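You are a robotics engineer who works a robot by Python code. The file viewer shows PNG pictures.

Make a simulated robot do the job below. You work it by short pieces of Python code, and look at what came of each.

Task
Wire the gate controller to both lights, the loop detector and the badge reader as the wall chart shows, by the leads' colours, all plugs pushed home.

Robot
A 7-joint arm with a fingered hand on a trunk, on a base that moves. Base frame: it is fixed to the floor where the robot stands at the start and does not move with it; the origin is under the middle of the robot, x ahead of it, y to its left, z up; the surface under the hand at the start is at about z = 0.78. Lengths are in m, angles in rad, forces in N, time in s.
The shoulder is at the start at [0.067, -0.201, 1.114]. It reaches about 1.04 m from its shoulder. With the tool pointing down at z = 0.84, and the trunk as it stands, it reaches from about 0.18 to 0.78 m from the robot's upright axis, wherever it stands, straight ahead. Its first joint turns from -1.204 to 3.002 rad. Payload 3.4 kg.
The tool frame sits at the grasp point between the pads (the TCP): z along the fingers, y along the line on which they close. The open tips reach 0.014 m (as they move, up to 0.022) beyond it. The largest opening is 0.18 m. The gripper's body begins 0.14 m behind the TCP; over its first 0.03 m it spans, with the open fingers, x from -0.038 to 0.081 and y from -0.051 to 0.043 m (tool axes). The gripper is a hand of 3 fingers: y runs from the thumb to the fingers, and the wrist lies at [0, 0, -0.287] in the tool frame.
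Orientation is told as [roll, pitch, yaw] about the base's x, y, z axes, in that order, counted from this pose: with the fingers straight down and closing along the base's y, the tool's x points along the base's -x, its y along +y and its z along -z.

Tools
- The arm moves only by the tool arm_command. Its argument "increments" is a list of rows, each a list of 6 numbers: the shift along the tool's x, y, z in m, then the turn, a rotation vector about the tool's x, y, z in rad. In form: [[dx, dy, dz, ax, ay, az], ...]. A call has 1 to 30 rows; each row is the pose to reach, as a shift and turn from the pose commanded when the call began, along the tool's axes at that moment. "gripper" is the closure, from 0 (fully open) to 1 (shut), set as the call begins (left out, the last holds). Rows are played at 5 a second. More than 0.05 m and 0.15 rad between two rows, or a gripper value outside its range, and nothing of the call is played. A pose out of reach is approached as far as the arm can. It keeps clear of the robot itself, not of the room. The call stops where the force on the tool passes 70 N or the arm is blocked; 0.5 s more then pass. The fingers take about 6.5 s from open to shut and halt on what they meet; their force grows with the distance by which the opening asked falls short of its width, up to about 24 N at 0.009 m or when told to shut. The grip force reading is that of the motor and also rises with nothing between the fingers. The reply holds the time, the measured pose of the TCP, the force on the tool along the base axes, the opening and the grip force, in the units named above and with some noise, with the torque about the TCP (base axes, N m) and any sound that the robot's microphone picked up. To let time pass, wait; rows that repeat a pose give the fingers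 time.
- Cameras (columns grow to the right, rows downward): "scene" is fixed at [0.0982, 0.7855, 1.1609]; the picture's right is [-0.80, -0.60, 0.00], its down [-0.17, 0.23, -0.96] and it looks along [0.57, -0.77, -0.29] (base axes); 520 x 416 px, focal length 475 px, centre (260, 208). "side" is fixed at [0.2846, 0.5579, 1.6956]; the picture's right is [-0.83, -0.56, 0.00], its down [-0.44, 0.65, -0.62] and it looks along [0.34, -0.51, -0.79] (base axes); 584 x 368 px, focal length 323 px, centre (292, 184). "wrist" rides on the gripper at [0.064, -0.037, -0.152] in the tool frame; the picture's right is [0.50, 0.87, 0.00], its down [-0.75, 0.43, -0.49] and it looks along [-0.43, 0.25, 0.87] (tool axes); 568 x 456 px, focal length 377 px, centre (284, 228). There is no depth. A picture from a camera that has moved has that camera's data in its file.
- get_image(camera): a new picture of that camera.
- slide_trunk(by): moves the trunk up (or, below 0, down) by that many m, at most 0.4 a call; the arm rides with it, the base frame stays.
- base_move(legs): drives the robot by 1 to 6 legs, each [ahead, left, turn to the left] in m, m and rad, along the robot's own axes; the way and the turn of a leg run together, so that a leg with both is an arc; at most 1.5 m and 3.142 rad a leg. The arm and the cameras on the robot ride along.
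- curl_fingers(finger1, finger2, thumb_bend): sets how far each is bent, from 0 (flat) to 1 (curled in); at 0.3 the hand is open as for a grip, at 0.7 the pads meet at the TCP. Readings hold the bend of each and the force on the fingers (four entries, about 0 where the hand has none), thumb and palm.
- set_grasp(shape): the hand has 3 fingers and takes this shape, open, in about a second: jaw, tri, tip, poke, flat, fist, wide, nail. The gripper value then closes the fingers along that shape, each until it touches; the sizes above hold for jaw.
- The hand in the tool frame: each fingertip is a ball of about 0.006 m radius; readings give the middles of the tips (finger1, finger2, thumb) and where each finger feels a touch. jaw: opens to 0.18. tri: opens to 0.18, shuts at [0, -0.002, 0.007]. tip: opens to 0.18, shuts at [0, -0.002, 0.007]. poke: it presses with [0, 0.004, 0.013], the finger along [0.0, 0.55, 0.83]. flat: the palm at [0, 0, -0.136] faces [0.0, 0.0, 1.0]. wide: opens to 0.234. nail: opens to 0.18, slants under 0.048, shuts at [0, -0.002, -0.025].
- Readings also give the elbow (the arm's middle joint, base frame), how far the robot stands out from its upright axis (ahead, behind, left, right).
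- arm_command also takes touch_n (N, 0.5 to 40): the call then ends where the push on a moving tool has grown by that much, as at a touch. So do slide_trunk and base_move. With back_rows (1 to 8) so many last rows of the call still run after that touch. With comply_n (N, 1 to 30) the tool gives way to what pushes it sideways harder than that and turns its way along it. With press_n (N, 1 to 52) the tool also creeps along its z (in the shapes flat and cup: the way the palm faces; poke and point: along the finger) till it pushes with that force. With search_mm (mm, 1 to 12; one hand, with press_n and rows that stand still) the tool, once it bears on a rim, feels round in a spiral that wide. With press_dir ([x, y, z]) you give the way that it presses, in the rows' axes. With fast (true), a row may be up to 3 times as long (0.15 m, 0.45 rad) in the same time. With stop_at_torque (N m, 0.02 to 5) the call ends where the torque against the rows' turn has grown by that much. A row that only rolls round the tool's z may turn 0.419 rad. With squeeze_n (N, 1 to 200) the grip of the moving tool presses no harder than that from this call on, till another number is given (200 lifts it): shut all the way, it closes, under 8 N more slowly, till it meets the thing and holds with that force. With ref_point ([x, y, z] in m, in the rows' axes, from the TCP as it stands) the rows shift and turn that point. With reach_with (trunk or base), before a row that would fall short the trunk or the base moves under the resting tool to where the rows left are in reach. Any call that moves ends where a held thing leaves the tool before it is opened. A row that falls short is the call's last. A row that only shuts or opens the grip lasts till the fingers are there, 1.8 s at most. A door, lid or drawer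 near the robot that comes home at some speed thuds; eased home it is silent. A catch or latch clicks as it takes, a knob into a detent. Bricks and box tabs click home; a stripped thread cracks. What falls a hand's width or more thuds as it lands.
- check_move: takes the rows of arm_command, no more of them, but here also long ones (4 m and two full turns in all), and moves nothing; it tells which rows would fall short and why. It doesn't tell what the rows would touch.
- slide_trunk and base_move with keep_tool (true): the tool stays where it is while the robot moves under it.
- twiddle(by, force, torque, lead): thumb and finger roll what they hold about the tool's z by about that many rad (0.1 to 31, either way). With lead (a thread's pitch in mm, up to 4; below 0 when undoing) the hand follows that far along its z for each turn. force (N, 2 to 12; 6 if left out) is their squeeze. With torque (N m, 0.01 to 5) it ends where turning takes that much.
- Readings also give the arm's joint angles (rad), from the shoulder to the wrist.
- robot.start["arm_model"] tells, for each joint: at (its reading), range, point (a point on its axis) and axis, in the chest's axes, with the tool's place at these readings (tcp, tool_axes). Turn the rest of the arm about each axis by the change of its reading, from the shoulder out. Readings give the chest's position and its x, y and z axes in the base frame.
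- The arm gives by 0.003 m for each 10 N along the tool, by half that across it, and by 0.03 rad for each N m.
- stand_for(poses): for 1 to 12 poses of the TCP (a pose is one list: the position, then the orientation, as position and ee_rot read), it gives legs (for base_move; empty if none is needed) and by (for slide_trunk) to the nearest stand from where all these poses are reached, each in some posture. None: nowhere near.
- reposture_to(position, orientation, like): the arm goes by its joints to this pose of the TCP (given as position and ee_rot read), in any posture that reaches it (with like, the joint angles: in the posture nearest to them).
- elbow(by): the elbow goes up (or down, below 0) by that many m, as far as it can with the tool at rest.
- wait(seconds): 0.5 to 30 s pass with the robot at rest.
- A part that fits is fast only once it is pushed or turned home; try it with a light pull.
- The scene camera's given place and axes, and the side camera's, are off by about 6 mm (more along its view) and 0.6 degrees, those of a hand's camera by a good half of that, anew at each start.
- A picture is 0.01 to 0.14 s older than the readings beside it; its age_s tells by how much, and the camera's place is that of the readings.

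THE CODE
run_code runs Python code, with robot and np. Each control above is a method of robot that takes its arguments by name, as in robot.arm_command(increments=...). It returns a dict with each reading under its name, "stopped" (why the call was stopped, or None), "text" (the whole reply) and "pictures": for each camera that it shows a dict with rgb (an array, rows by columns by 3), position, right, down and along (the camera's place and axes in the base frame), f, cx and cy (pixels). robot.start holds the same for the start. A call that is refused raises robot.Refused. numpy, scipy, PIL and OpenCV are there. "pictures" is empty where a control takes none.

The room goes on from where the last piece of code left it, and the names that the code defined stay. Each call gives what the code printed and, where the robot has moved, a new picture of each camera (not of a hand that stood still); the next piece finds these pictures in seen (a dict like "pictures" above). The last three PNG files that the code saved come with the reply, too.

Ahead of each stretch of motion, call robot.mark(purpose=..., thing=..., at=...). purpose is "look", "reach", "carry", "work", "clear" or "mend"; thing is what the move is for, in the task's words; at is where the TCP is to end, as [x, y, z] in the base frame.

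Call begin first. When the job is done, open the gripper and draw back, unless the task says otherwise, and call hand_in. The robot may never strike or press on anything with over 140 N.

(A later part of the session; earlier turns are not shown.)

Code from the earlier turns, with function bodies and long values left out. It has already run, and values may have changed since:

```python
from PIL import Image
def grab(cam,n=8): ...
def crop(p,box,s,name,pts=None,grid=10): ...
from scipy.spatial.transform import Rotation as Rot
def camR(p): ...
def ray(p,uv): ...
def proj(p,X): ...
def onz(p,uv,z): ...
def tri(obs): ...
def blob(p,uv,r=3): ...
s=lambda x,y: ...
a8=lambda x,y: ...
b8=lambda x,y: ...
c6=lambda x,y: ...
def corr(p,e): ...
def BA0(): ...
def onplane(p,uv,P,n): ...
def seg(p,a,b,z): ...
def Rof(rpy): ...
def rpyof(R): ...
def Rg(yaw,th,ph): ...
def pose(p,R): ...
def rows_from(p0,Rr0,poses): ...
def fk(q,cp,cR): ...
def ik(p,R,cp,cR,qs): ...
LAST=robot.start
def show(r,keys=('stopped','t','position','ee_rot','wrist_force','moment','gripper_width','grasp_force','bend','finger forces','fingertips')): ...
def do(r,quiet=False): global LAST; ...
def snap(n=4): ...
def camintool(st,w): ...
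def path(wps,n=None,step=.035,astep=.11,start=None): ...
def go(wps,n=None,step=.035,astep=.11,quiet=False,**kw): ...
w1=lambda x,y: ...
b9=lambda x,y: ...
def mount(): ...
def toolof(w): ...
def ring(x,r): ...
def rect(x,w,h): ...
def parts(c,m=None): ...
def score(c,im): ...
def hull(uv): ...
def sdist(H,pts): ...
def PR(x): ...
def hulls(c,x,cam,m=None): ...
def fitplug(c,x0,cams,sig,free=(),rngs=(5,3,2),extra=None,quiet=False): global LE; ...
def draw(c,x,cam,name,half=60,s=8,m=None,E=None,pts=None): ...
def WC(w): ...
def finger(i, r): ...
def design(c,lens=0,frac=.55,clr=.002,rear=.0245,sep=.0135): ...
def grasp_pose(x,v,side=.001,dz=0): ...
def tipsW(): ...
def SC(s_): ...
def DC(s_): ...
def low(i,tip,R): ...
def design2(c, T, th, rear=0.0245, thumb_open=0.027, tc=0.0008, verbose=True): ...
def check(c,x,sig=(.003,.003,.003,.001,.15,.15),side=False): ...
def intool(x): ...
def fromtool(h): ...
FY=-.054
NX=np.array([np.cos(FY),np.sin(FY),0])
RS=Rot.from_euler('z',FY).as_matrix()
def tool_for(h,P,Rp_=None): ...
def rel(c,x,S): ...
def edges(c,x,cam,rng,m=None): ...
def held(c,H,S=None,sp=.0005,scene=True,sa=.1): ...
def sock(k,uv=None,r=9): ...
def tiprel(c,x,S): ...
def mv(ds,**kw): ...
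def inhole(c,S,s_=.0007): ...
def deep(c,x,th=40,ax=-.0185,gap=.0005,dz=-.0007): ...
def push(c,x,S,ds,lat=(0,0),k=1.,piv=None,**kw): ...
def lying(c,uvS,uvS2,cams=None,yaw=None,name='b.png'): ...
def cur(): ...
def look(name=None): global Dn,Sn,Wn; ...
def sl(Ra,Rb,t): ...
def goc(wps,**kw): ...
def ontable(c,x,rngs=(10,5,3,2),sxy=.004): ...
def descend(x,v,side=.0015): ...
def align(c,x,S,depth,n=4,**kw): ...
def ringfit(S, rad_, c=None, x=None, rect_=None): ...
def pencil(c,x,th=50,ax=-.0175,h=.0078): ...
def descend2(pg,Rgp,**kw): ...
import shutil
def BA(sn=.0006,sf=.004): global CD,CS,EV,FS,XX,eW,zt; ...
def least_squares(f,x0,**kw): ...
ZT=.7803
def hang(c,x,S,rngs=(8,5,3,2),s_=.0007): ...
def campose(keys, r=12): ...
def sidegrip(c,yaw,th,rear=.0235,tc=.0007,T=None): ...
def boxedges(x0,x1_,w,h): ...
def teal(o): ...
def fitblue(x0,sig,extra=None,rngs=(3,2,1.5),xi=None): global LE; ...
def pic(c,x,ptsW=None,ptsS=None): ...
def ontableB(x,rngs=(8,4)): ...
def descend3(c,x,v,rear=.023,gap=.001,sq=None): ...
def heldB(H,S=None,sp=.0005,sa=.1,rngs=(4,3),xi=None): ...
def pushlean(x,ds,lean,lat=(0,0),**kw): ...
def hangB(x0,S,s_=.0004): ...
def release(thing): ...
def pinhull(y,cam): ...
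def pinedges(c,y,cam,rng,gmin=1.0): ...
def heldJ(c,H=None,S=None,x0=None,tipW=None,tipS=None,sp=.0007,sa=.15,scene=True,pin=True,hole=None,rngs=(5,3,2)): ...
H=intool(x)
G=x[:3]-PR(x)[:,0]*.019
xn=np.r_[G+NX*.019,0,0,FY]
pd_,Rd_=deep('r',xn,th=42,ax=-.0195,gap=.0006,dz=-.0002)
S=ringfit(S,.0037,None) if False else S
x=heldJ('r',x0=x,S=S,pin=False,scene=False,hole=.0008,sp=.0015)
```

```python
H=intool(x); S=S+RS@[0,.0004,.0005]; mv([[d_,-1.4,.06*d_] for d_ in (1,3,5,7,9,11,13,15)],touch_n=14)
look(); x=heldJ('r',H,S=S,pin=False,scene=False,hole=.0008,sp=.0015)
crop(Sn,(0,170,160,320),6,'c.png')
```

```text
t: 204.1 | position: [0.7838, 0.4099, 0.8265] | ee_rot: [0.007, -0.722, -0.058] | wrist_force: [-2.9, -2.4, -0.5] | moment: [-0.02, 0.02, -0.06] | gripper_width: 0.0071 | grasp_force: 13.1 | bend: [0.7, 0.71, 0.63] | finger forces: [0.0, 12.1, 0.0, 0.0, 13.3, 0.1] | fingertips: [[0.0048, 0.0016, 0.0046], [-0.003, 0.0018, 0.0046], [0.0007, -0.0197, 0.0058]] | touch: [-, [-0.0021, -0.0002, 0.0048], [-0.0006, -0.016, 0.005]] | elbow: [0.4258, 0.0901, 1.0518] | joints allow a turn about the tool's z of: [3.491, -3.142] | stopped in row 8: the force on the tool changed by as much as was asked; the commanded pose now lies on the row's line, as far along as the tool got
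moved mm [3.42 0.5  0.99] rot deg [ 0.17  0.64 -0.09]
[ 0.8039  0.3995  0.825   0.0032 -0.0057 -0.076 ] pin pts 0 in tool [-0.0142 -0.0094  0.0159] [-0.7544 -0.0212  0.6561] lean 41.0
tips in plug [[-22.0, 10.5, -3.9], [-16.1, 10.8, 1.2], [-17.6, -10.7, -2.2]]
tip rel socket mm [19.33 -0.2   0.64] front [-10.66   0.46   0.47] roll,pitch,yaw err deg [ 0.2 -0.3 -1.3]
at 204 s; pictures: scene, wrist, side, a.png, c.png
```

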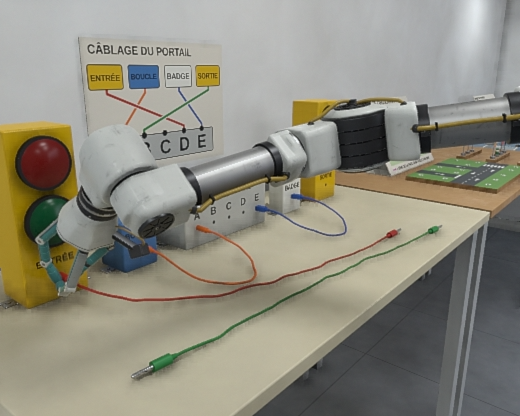

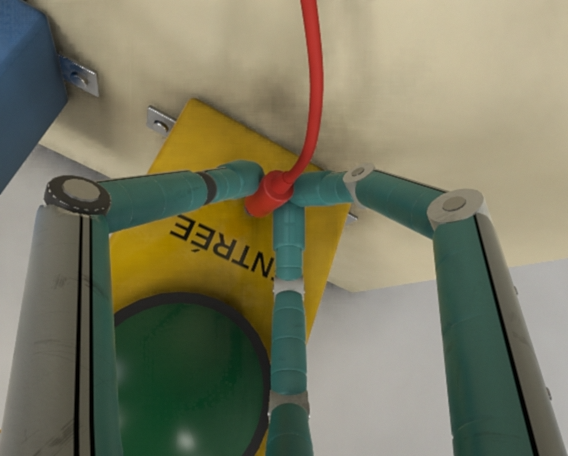

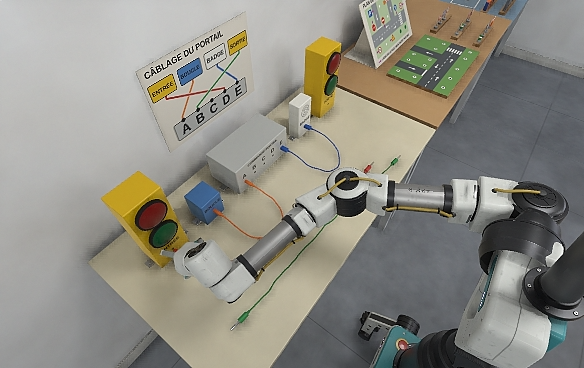

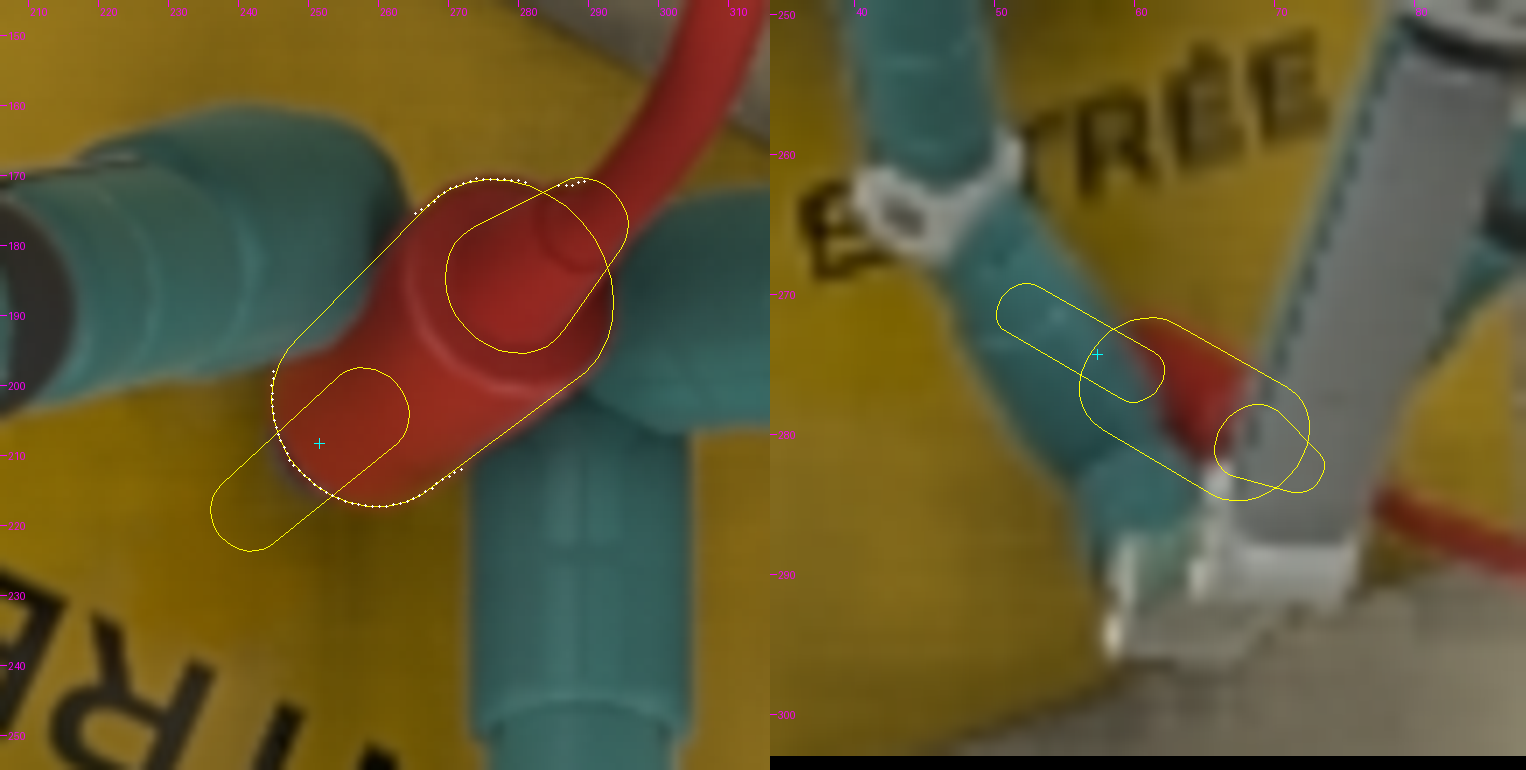

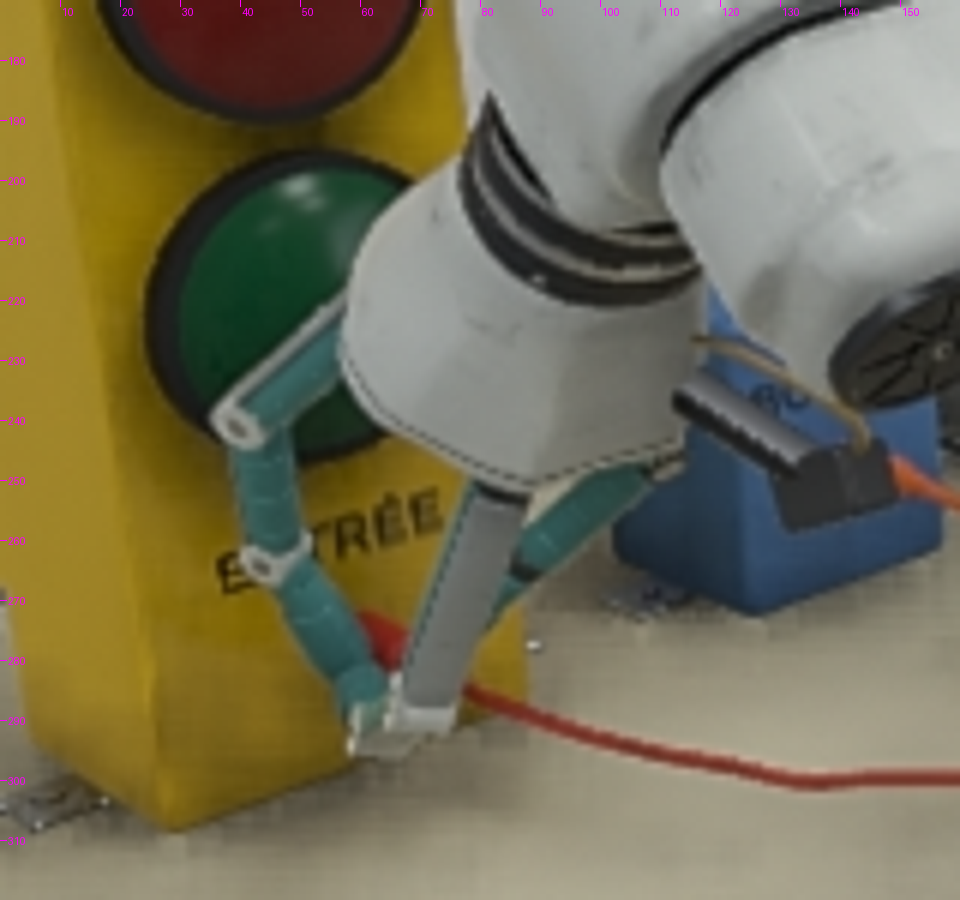

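```python
H=intool(x); mv([[d_,-1.6,.03*d_] for d_ in (0,2,4,6,8,9.5,11)])
look(); x=heldJ('r',H,S=S,pin=False,scene=False,hole=.0008,sp=.0015)
```

```text
t: 205.9 | position: [0.7902, 0.4074, 0.8273] | ee_rot: [0.004, -0.727, -0.062] | wrist_force: [-10.8, -2.9, -0.7] | moment: [0.02, 0.0, -0.13] | gripper_width: 0.0071 | grasp_force: 12.7 | bend: [0.7, 0.71, 0.63] | finger forces: [0.0, 12.2, 0.0, 0.0, 14.0, 0.0] | fingertips: [[0.0063, 0.0033, 0.0059], [-0.0019, 0.0042, 0.0036], [0.0006, -0.0172, 0.006]] | touch: [-, [-0.0003, 0.0005, 0.0053], [-0.0003, -0.0146, 0.0047]] | elbow: [0.4232, 0.0924, 1.0559] | joints allow a turn about the tool's z of: [3.491, -3.142]
moved mm [ 6.94 -2.03 -0.08] rot deg [-0.09 -0.3  -0.22]
[ 0.8088  0.3988  0.8246  0.0021 -0.0152 -0.0736] pin pts 0 in tool [-0.0124 -0.0078  0.0149] [-0.7572 -0.015   0.653 ] lean 40.8
tips in plug [[-20.2, 10.8, -5.4], [-15.5, 11.7, 1.7], [-15.5, -9.7, -1.8]]
tip rel socket mm [24.28 -0.62  0.52] front [-5.71 -0.04  0.06] roll,pitch,yaw err deg [ 0.1 -0.9 -1.1]
at 206 s; pictures: scene, wrist, side, a.png
```

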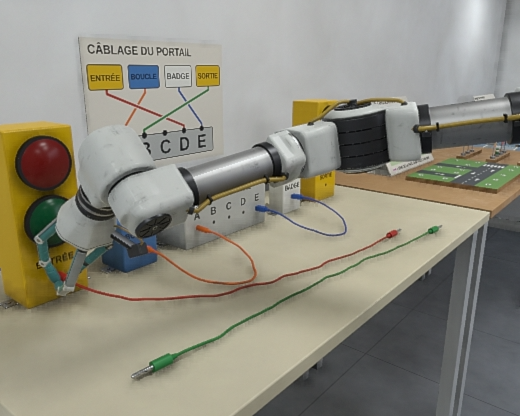

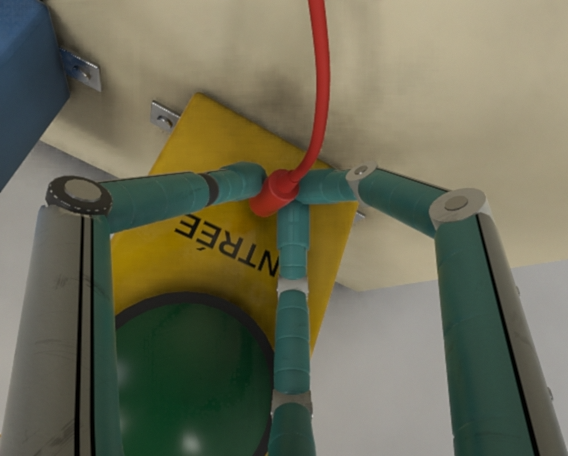

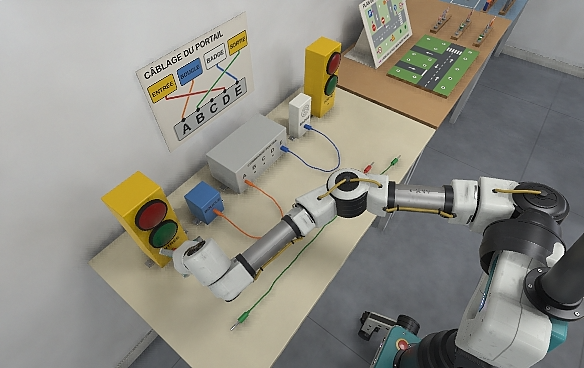

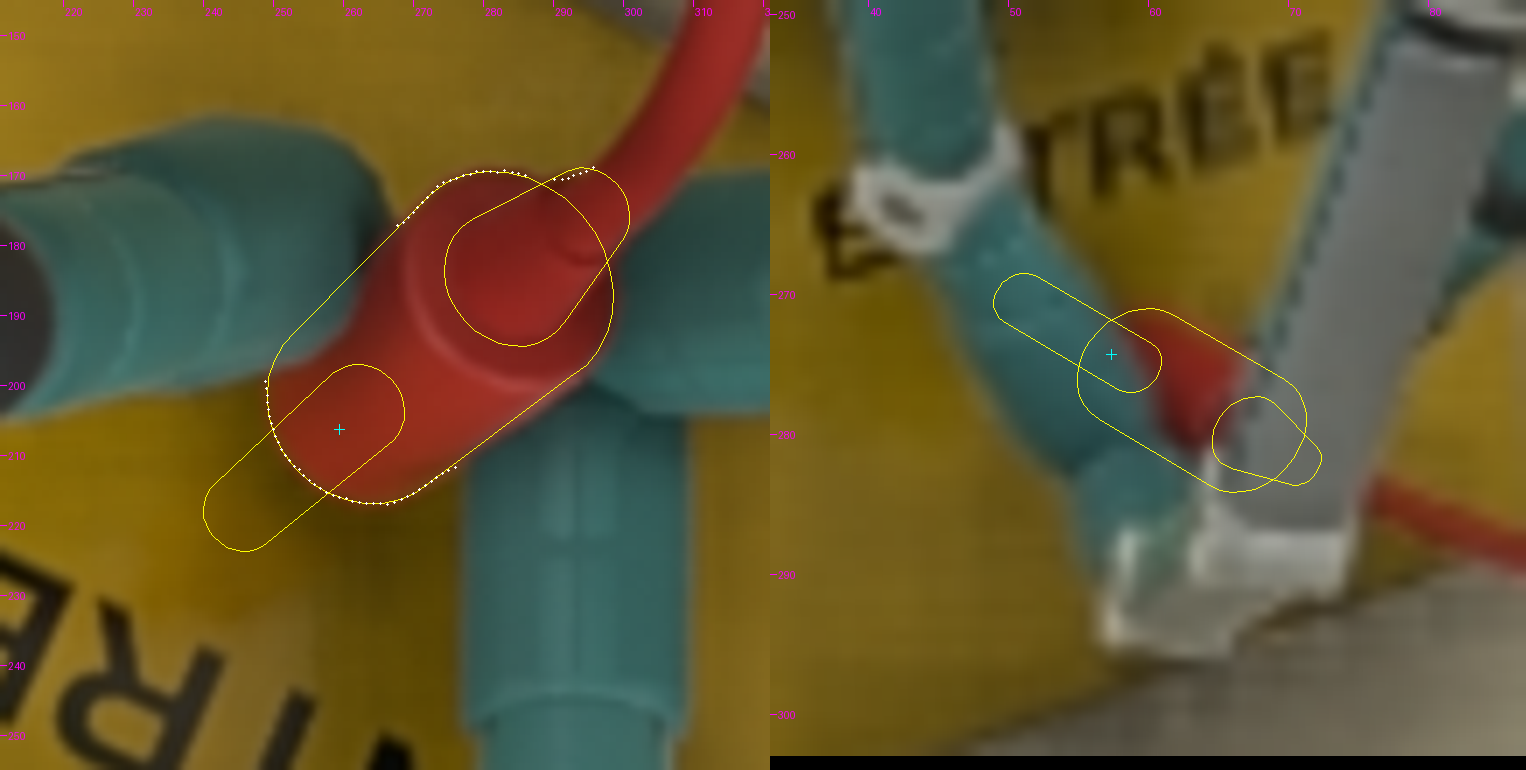

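```python
H=intool(x); mv([[d_,-.3,.03*d_] for d_ in (1.5,3,4.5,6,7,8)])
look(); x=heldJ('r',H,S=S,pin=False,scene=False,hole=.0008,sp=.0015)
```

```text
t: 207.4 | position: [0.7983, 0.4071, 0.8266] | ee_rot: [0.004, -0.726, -0.061] | wrist_force: [-13.7, -3.1, -1.1] | moment: [0.02, 0.07, -0.14] | gripper_width: 0.0071 | grasp_force: 13.3 | bend: [0.7, 0.71, 0.63] | finger forces: [0.1, 12.4, 0.0, 0.0, 14.3, 0.0] | fingertips: [[0.0084, 0.0029, 0.0055], [-0.0007, 0.0034, 0.0037], [0.0006, -0.0172, 0.006]] | touch: [-, [0.0008, 0.0007, 0.0046], [-0.0003, -0.0155, 0.0048]] | elbow: [0.4238, 0.0974, 1.0534] | joints allow a turn about the tool's z of: [3.316, -3.142] | heard: snap
moved mm [ 7.84 -0.06  0.12] rot deg [0.04 0.03 0.07]
[ 0.815   0.3984  0.8246  0.0027 -0.0035 -0.0605] pin pts 0 in tool [-0.0112 -0.0078  0.0139] [-0.7499 -0.0032  0.6616] lean 41.4
tips in plug [[-20.2, 10.7, -6.6], [-14.6, 11.1, 0.8], [-14.0, -9.4, -1.9]]
tip rel socket mm [30.5  -0.28  0.18] front [ 0.5  -0.08  0.08] roll,pitch,yaw err deg [ 0.2 -0.2 -0.4]
at 207 s; pictures: scene, wrist, side, a.png
```

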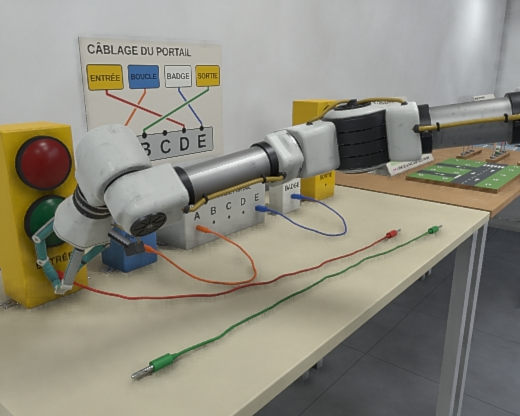

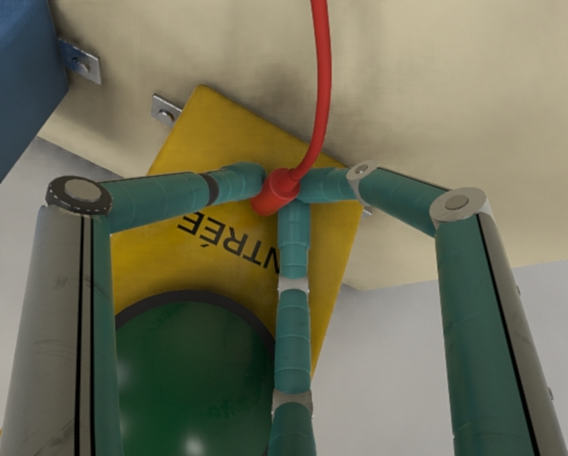

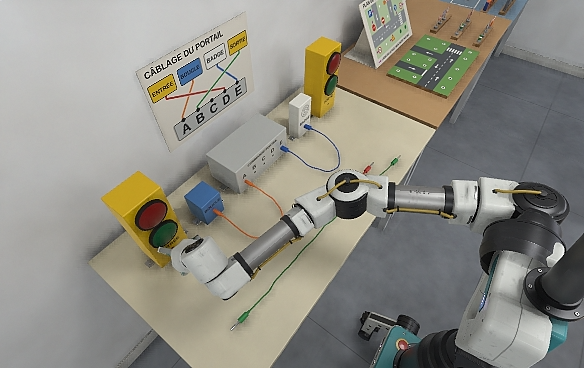

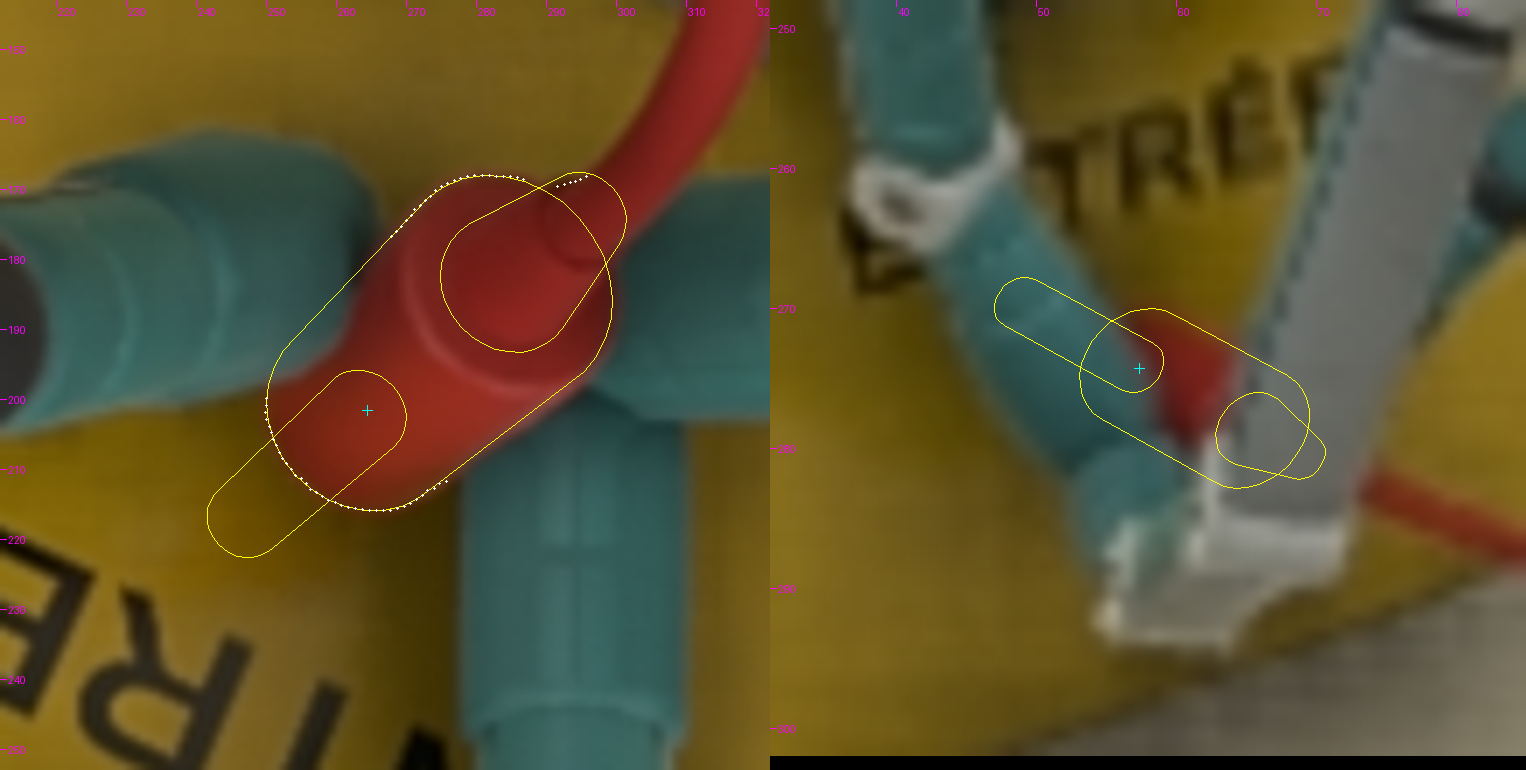

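```python
robot.mark(purpose="work",thing="light pull on the red plug in the ENTRÉE light",at=[float(a) for a in cur()[0]-NX*.004])
mv([[-3,0,0],[-6,0,-.3],[-8,0,-.4],[-9.3,0,-.5]])
look(); x=heldJ('r',x0=x,S=S,pin=False,scene=False,hole=.0008,sp=.0015); shutil.copy('a.png','c.png')
A=onz(CS,(392.3,234),ZT+.0072);B=onz(CS,(378,241.5),ZT+.004); yw=np.arctan2(*(A-B)[1::-1]); print(A,yw)
xr2=np.r_[A+.012*np.array([np.cos(yw),np.sin(yw),0]),0,0,-1.7]
xr2,_=fitplug('r',xr2,[SC(Sn),DC(Dn)],np.array([.01,.01,.0003,.001,.005,.15]),rngs=(2.5,2))
ims=[draw('r',xr2,cm,None,half=22,s=14) for cm in [SC(Sn),DC(Dn)]]; im=Image.new('RGB',(1232,616)); im.paste(ims[0],(0,0)); im.paste(ims[1],(616,0)); im.save('b.png')
```

```text
t: 208.5 | position: [0.7947, 0.4071, 0.8284] | ee_rot: [0.005, -0.732, -0.059] | wrist_force: [1.4, -0.7, 0.0] | moment: [-0.02, -0.01, 0.03] | gripper_width: 0.0071 | grasp_force: 11.9 | bend: [0.7, 0.71, 0.63] | finger forces: [0.0, 12.4, 0.1, 0.0, 11.4, 0.0] | fingertips: [[0.0062, 0.0031, 0.0056], [-0.0023, 0.0038, 0.0045], [0.0006, -0.0172, 0.006]] | touch: [-, [-0.0013, 0.0017, 0.0056], [0.0005, -0.0135, 0.005]] | elbow: [0.4242, 0.0939, 1.0522] | joints allow a turn about the tool's z of: [3.491, -3.142]
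moved mm [-3.12 -0.68  0.43] rot deg [-0.08 -0.35  0.11]
[ 0.8145  0.3986  0.8251  0.0027 -0.004  -0.0571] pin pts 0 in tool [-0.013  -0.0069  0.0156] [-0.7461 -0.0017  0.6659] lean 41.7
tips in plug [[-21.0, 10.0, -5.3], [-15.4, 10.7, 1.2], [-16.5, -10.3, -1.9]]
tip rel socket mm [29.92  0.04  0.68] front [-0.08  0.13  0.56] roll,pitch,yaw err deg [ 0.2 -0.2 -0.2]
[ 0.4804 -0.2403  0.7875] -1.7304444797549645
fit r [ 0.4793 -0.2487  0.7876 -0.      0.0002 -1.6502] n [[19, 0], [14, 2]] rms 0.47
at 209 s; pictures: scene, wrist, side, a.png, c.png, b.png
```

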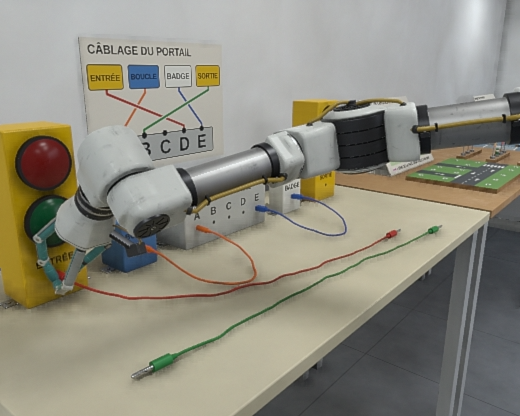

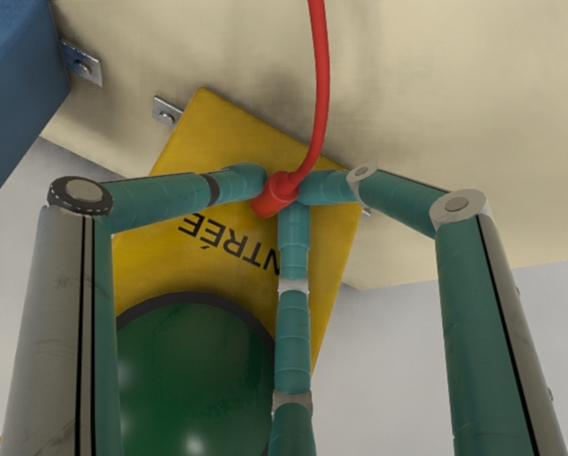

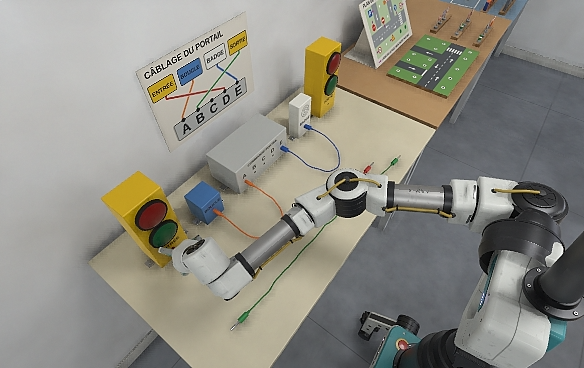

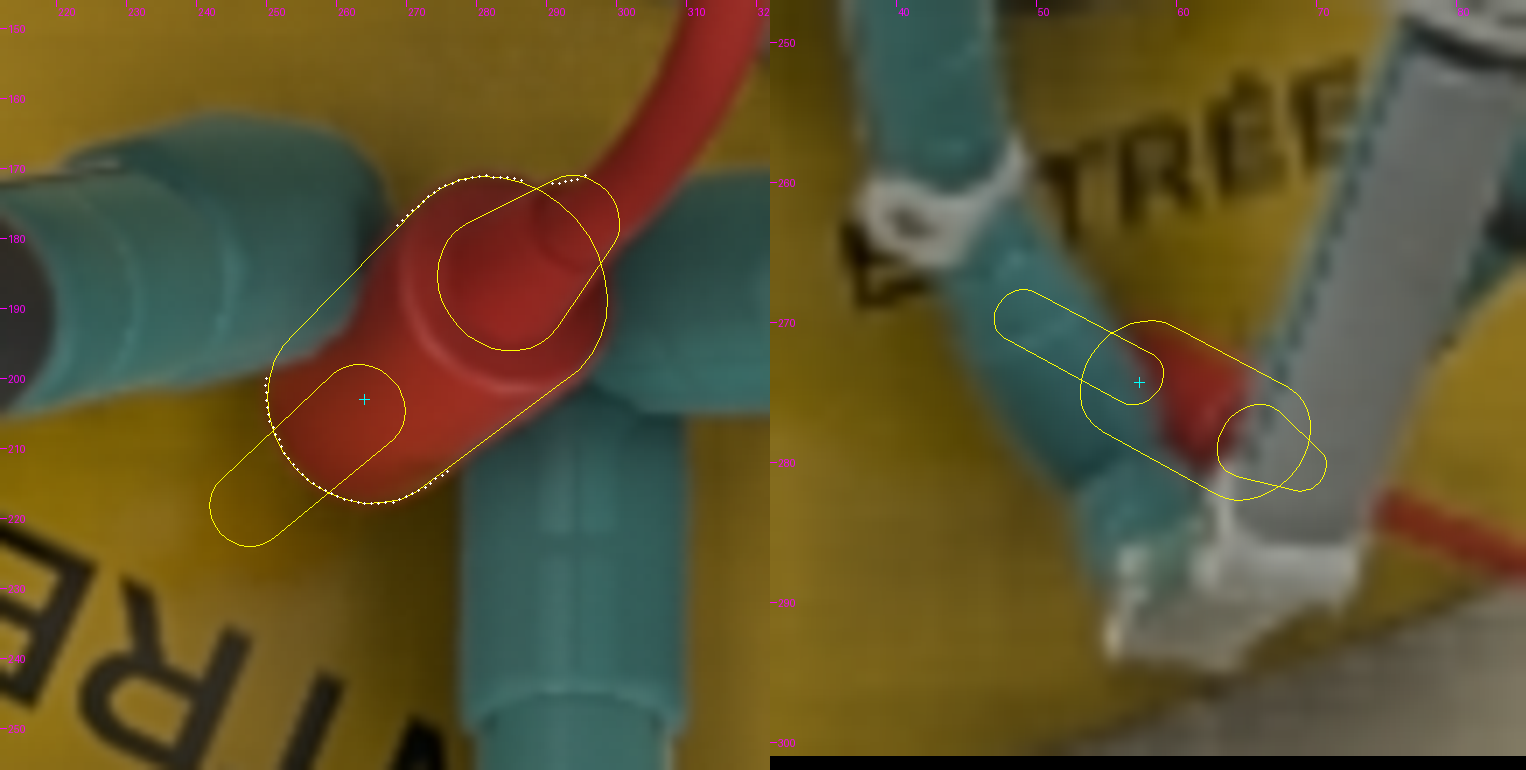

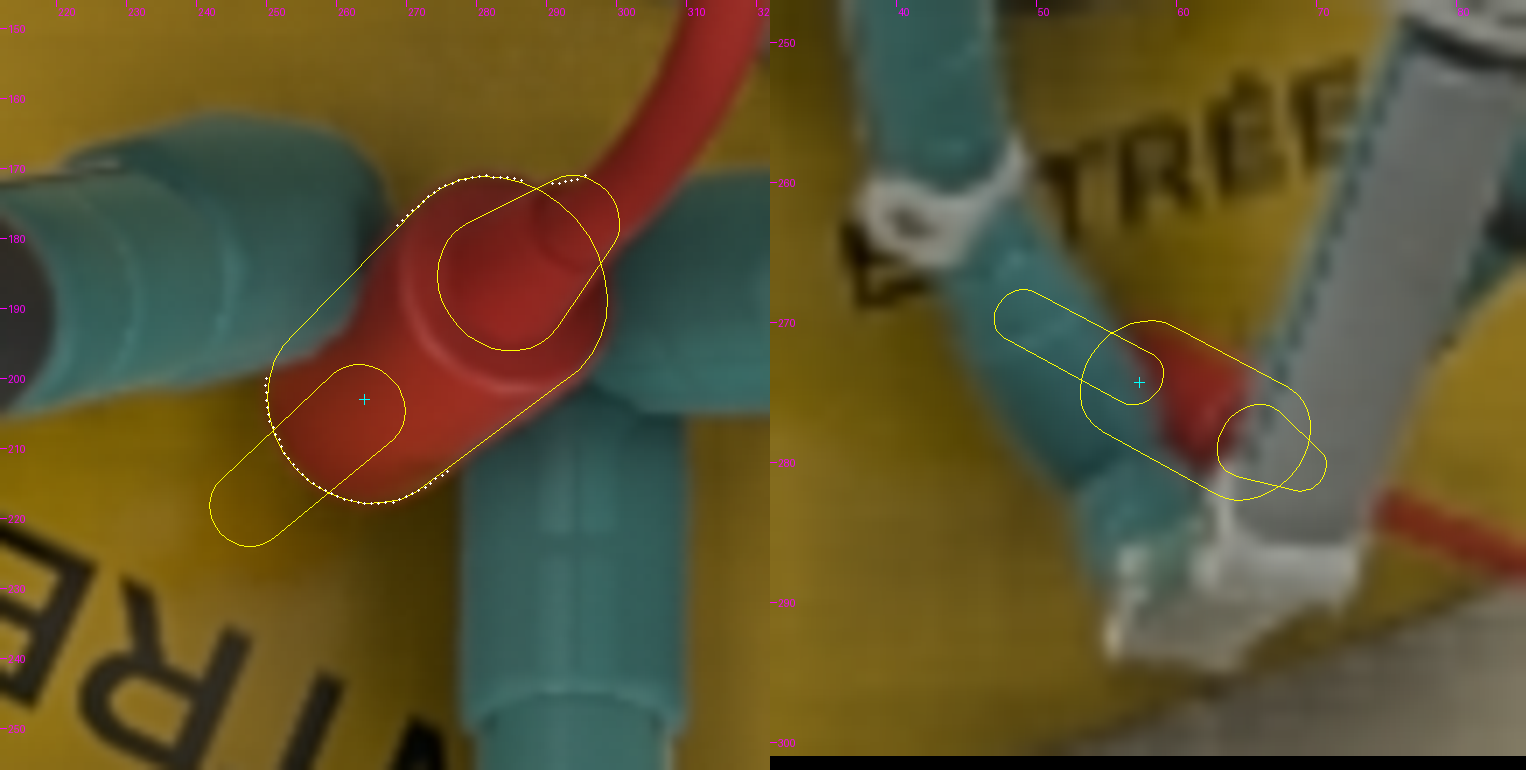

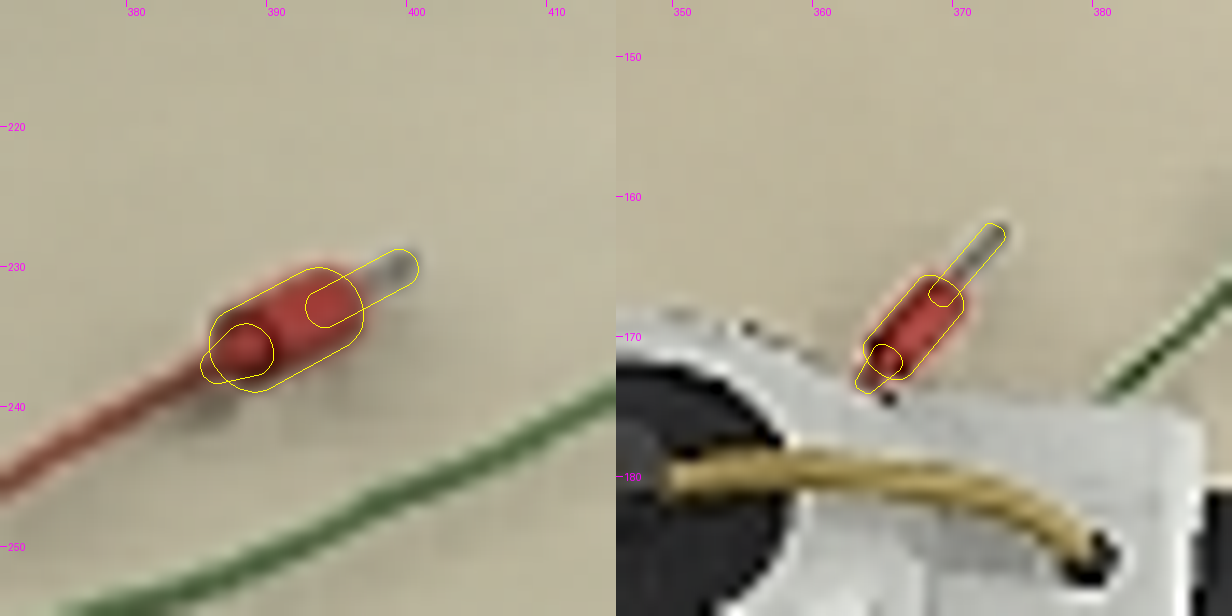

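```python
mv([[-1.5,0,0]])
def release(thing,back=.015):
    p,R=cur(); robot.mark(purpose="clear",thing=thing,at=[float(a) for a in p+RS@[-back,.003,.03]])
    do(robot.curl_fingers(finger1=.7,finger2=.7,thumb_bend=.605)); p,R=cur()
    go([(p+RS@[-.001,.002,.001],R),(p+RS@[-back*.33,.003,.012],R),(p+RS@[-back,.003,.03],R)],n=4)
release("red plug in the ENTRÉE light",back=.028)
look(); x=heldJ('r',x0=x,S=S,pin=False,scene=True,hole=.0008,sp=.003)
vr=sidegrip('r',-2,37,rear=.023); pg,Rgp=grasp_pose(xr2,vr,side=.0015); p,R=cur()
wps=[(p+[-.05,-.015,.015],sl(R,Rgp,.02)),(np.array([.59,.15,.885]),sl(R,Rgp,.35)),(np.array([.51,-.12,.86]),sl(R,Rgp,.88)),(pg+[.002,.012,.034],Rgp),(pg+[0,0,.018],Rgp)]
print(robot.check_move(increments=path(wps,24,.035,.11))['text']); print(robot.check_move(increments=rows_from(p,R,wps+[(pg,Rgp)]))['text'])
```

```text
t: 209.1 | position: [0.7953, 0.4068, 0.8291] | ee_rot: [0.002, -0.735, -0.057] | wrist_force: [4.2, -0.7, 0.3] | moment: [0.02, -0.02, 0.06] | gripper_width: 0.007 | grasp_force: 11.9 | bend: [0.7, 0.71, 0.64] | finger forces: [0.0, 12.5, 0.1, 0.1, 10.8, 0.1] | fingertips: [[0.0059, 0.004, 0.0053], [-0.0031, 0.0044, 0.0052], [-0.0002, -0.0166, 0.0061]] | touch: [-, [-0.0012, 0.0019, 0.0057], [0.0001, -0.0145, 0.0043]] | elbow: [0.4255, 0.0955, 1.056] | joints allow a turn about the tool's z of: [3.491, -3.142]
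moved mm [-0.19 -0.31  0.34] rot deg [-0.02 -0.12  0.02]
t: 210.5 | position: [0.7921, 0.4084, 0.8285] | ee_rot: [0.006, -0.731, -0.057] | wrist_force: [-0.4, 3.7, -1.0] | mean force: [0.67, 1.25, -0.06] | moment: [0.03, 0.01, 0.02] | gripper_width: 0.017 | grasp_force: 2.0 | bend: [0.7, 0.7, 0.6] | finger forces: [0.0, 3.3, 0.0, 0.0, 0.1, 0.1] | fingertips: [[0.0056, 0.0031, 0.0065], [-0.0055, 0.0028, 0.0072], [-0.0002, -0.0292, 0.0068]] | touch: [-, [-0.0049, -0.0014, 0.0082], -] | elbow: [0.4255, 0.0955, 1.056]
t: 211.8 | position: [0.7648, 0.4121, 0.8591] | ee_rot: [0.005, -0.733, -0.058] | wrist_force: [-0.4, -0.7, -0.2] | moment: [-0.02, -0.01, 0.01] | gripper_width: 0.0179 | grasp_force: 0.1 | bend: [0.7, 0.7, 0.6] | finger forces: [0.0, 0.1, 0.0, 0.0, 0.1, 0.1] | fingertips: [[0.0052, 0.0039, 0.0068], [-0.0055, 0.0028, 0.0072], [-0.0002, -0.0292, 0.0068]] | elbow: [0.4299, 0.0836, 1.0634] | joints allow a turn about the tool's z of: [3.491, -3.316]
[ 0.814   0.3982  0.8254  0.0027  0.0102 -0.0397] pin pts 0 in tool [-0.015  -0.0112  0.0577] [-0.7356  0.015   0.6772] lean 42.6
tips in plug [[-49.2, 15.7, 23.8], [-41.0, 14.5, 30.8], [-45.7, -17.4, 27.4]]
tip rel socket mm [29.44  0.07  0.56] front [-0.55 -0.35  0.86] roll,pitch,yaw err deg [0.2 0.6 0.8]
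design 4.0 [[-23.0, 13.0, 0.6], [-14.2, 12.2, 7.2], [-18.9, -10.4, 1.7]]
every row is in reach
fingertips at the last pose, as now bent (base frame): [[0.496, -0.228, 0.809], [0.493, -0.237, 0.816], [0.462, -0.229, 0.81]]
every row is in reach
fingertips at the last pose, as now bent (base frame): [[0.496, -0.228, 0.791], [0.493, -0.237, 0.798], [0.462, -0.229, 0.792]]
at 212 s; pictures: scene, wrist, side, a.png
```

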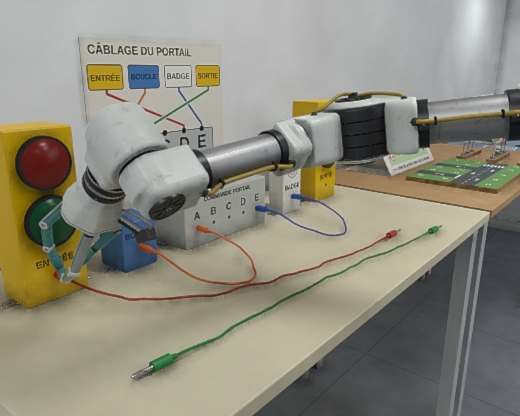

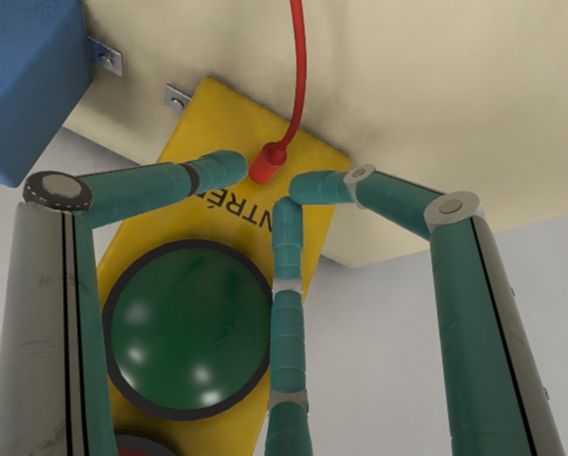

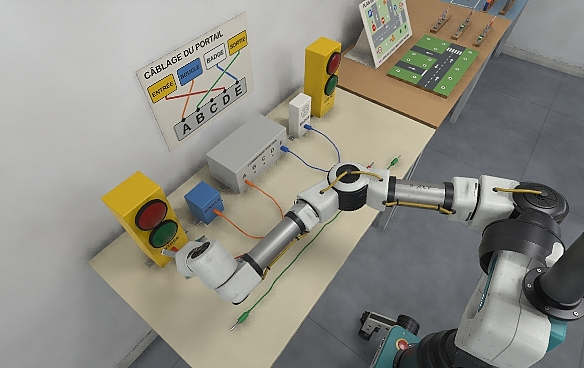

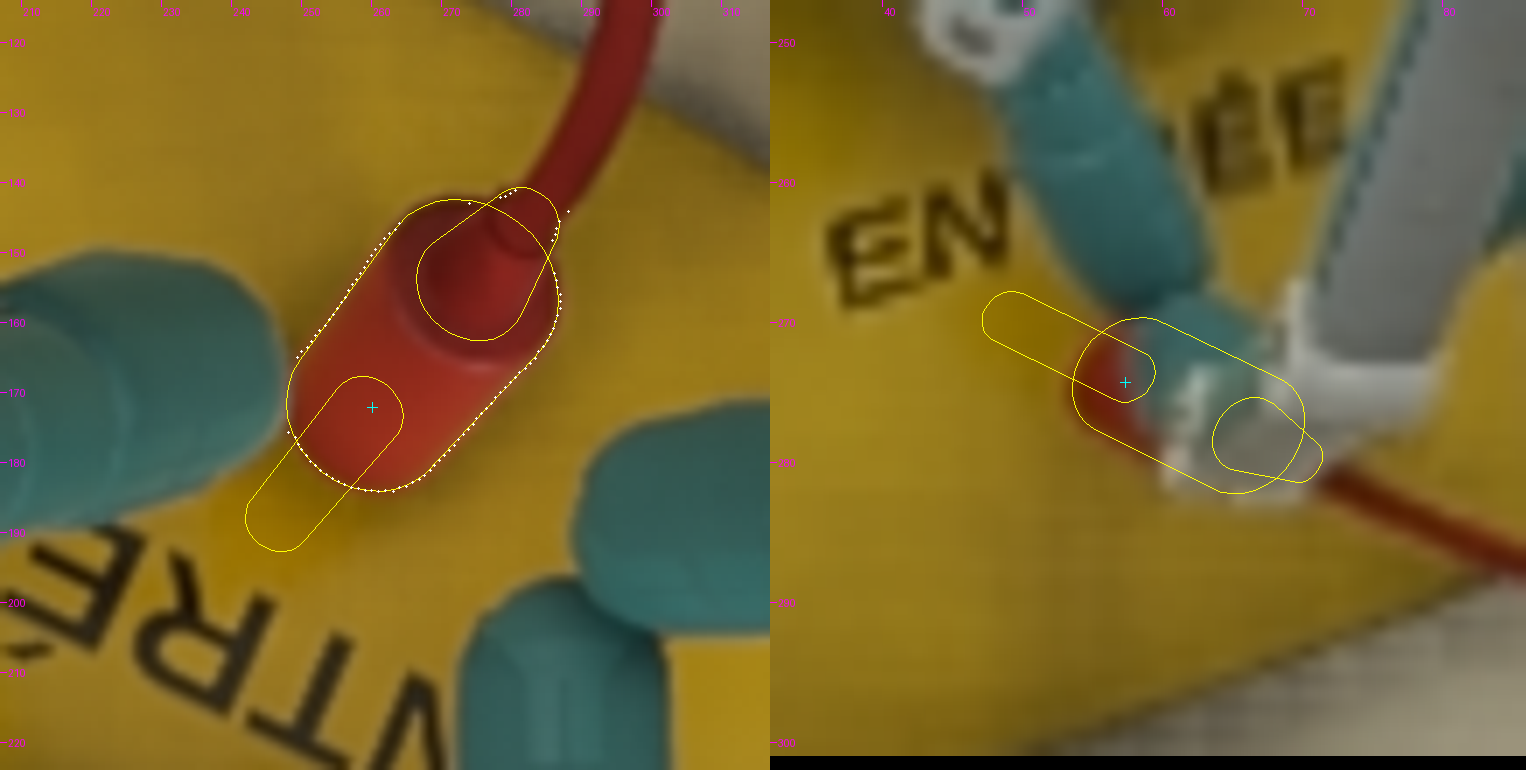

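```python
robot.mark(purpose="reach",thing="red lead's other plug",at=[float(a) for a in pg])
r=goc(wps,n=24,squeeze_n=14)
do(robot.curl_fingers(finger1=.712,finger2=.712,thumb_bend=.603))
look(); x=ontable('r',xr2); print(LAST.get('joints'), LAST.get('joint_angles'))
```

```text
t: 217.9 | position: [0.4915, -0.2295, 0.8156] | ee_rot: [0.08, -0.648, -1.731] | wrist_force: [0.1, -0.4, -0.5] | moment: [-0.03, 0.0, 0.01] | gripper_width: 0.0179 | grasp_force: 0.1 | bend: [0.7, 0.7, 0.6] | finger forces: [0.0, 0.0, 0.1, 0.0, 0.1, 0.0] | fingertips: [[0.0052, 0.0039, 0.0068], [-0.0055, 0.0028, 0.0072], [-0.0002, -0.0292, 0.0068]] | elbow: [0.2948, -0.3314, 1.181] | joints allow a turn about the tool's z of: [1.571, -4.363]
t: 218.8 | position: [0.4916, -0.2295, 0.8156] | ee_rot: [0.08, -0.646, -1.732] | wrist_force: [0.5, 0.4, 0.0] | mean force: [0.23, -0.23, -0.01] | moment: [-0.02, 0.02, -0.02] | gripper_width: 0.0164 | grasp_force: 0.1 | bend: [0.7, 0.7, 0.6] | finger forces: [0.0, 0.0, 0.1, 0.1, 0.1, 0.0] | fingertips: [[0.0051, 0.0023, 0.0057], [-0.0053, 0.0026, 0.0059], [-0.0002, -0.0292, 0.0068]] | elbow: [0.2954, -0.3308, 1.1845]
fit r [ 0.4791 -0.2491  0.7875  0.      0.0006 -1.677 ] n [[129, 20]] rms 0.25
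tips in plug [[-21.9, 13.2, 21.2], [-13.5, 13.0, 27.3], [-17.2, -18.5, 21.5]]
None None
at 219 s; pictures: scene, wrist, side, a.png
```

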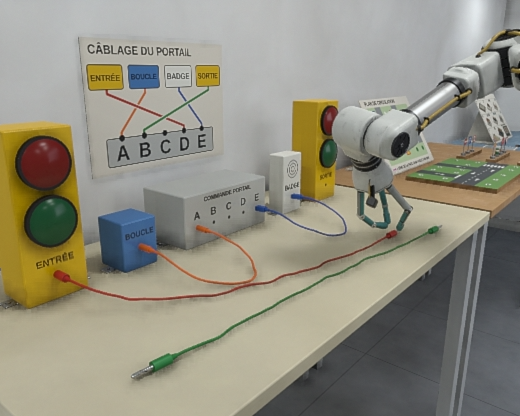

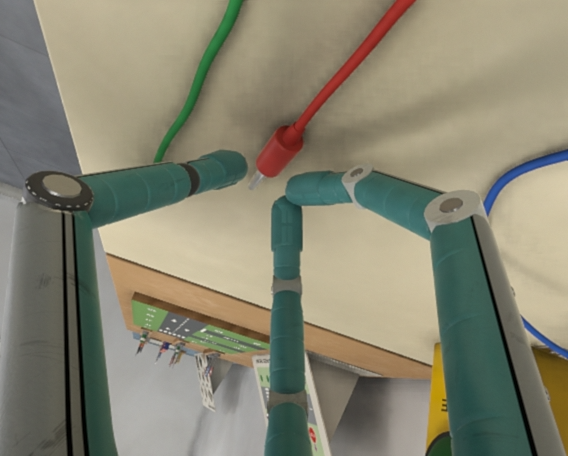

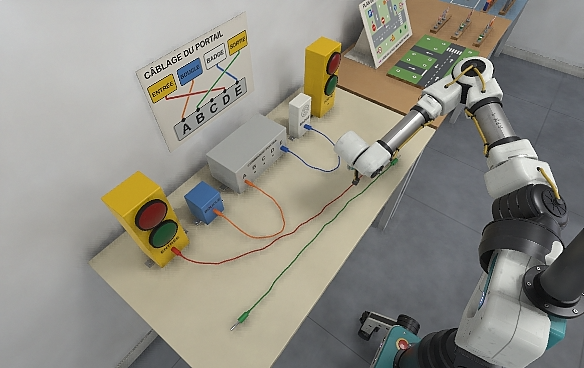

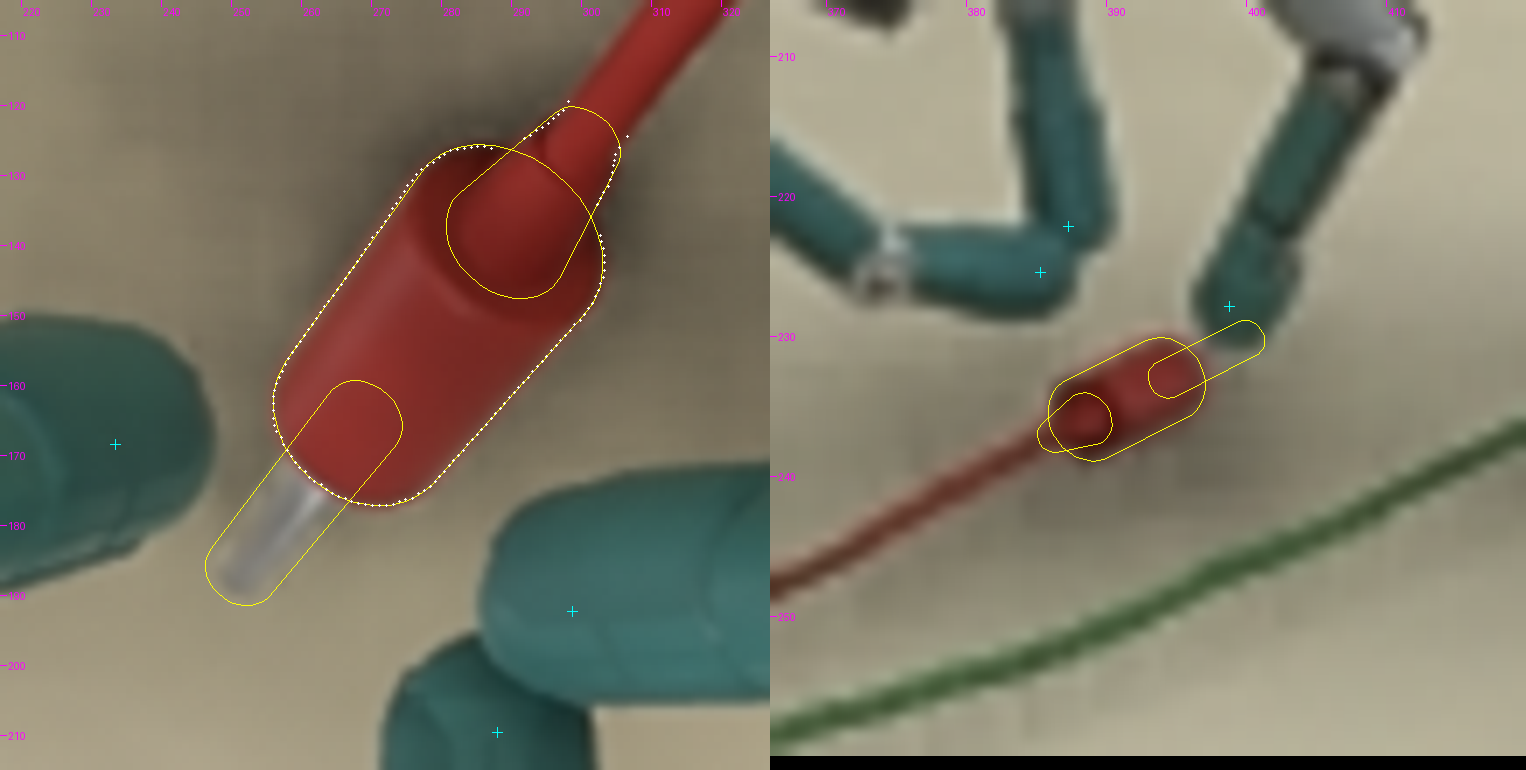

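```python
descend3('r',x,vr,sq=14,gap=.0005)
look(); x=ontable('r',x)
t_=((tipsW()-x[:3])@PR(x)*1000)
if -25.2<t_[0,0]<-21 and t_[0,2]<2 and t_[0,1]<16:
    do(robot.curl_fingers(thumb_bend=.75))
    look(); x=heldJ('r',x0=x+np.r_[PR(x)[:,1]*.003,0,0,0],sp=.002,rngs=(7,4,2))
```

```text
t: 221.9 | position: [0.4933, -0.2266, 0.7955] | ee_rot: [0.088, -0.647, -1.766] | wrist_force: [1.0, 0.7, 2.5] | moment: [-0.01, 0.03, 0.02] | gripper_width: 0.0173 | grasp_force: 0.8 | bend: [0.7, 0.7, 0.6] | finger forces: [0.0, 0.0, 0.0, 0.0, 2.2, 0.0] | fingertips: [[0.0051, 0.0023, 0.0057], [-0.0053, 0.0026, 0.0059], [-0.0002, -0.0292, 0.0082]] | touch: [-, -, [0.004, -0.0317, 0.014]] | elbow: [0.3064, -0.3259, 1.17] | joints allow a turn about the tool's z of: [1.571, -4.363] | stopped in row 11: the force on the tool changed by as much as was asked; the commanded pose now lies on the row's line, as far along as the tool got
tcp-pg [0.7697 1.4524 0.2611]
fit r [ 0.4795 -0.2497  0.7877 -0.     -0.0031 -1.6651] n [[98, 13]] rms 0.25
tips in plug [[-24.9, 14.2, 0.9], [-16.5, 13.6, 7.0], [-20.7, -17.6, -0.1]]
t: 223.1 | position: [0.4916, -0.2263, 0.797] | ee_rot: [0.083, -0.646, -1.767] | wrist_force: [-1.6, 0.7, 3.6] | mean force: [-0.83, 0.39, 3.7] | moment: [-0.01, 0.18, 0.01] | gripper_width: 0.0142 | grasp_force: 2.2 | bend: [0.7, 0.7, 0.62] | finger forces: [0.1, 0.0, 0.0, 0.0, 4.4, 0.1] | fingertips: [[0.0051, 0.0023, 0.0057], [-0.0053, 0.0026, 0.0059], [-0.0006, -0.0259, 0.0081]] | touch: [-, -, [0.004, -0.0289, 0.0155]] | elbow: [0.3064, -0.3259, 1.17]
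[ 0.4774 -0.2491  0.7881 -0.      0.0036 -1.6664] pin pts 22 in tool [-0.0148 -0.0108  0.0208] [-0.7922  0.0488  0.6083] lean 37.5
tips in plug [[-24.3, 14.3, 0.8], [-15.9, 13.7, 7.0], [-19.7, -14.2, 0.5]]
at 223 s; pictures: scene, wrist, side, a.png
```

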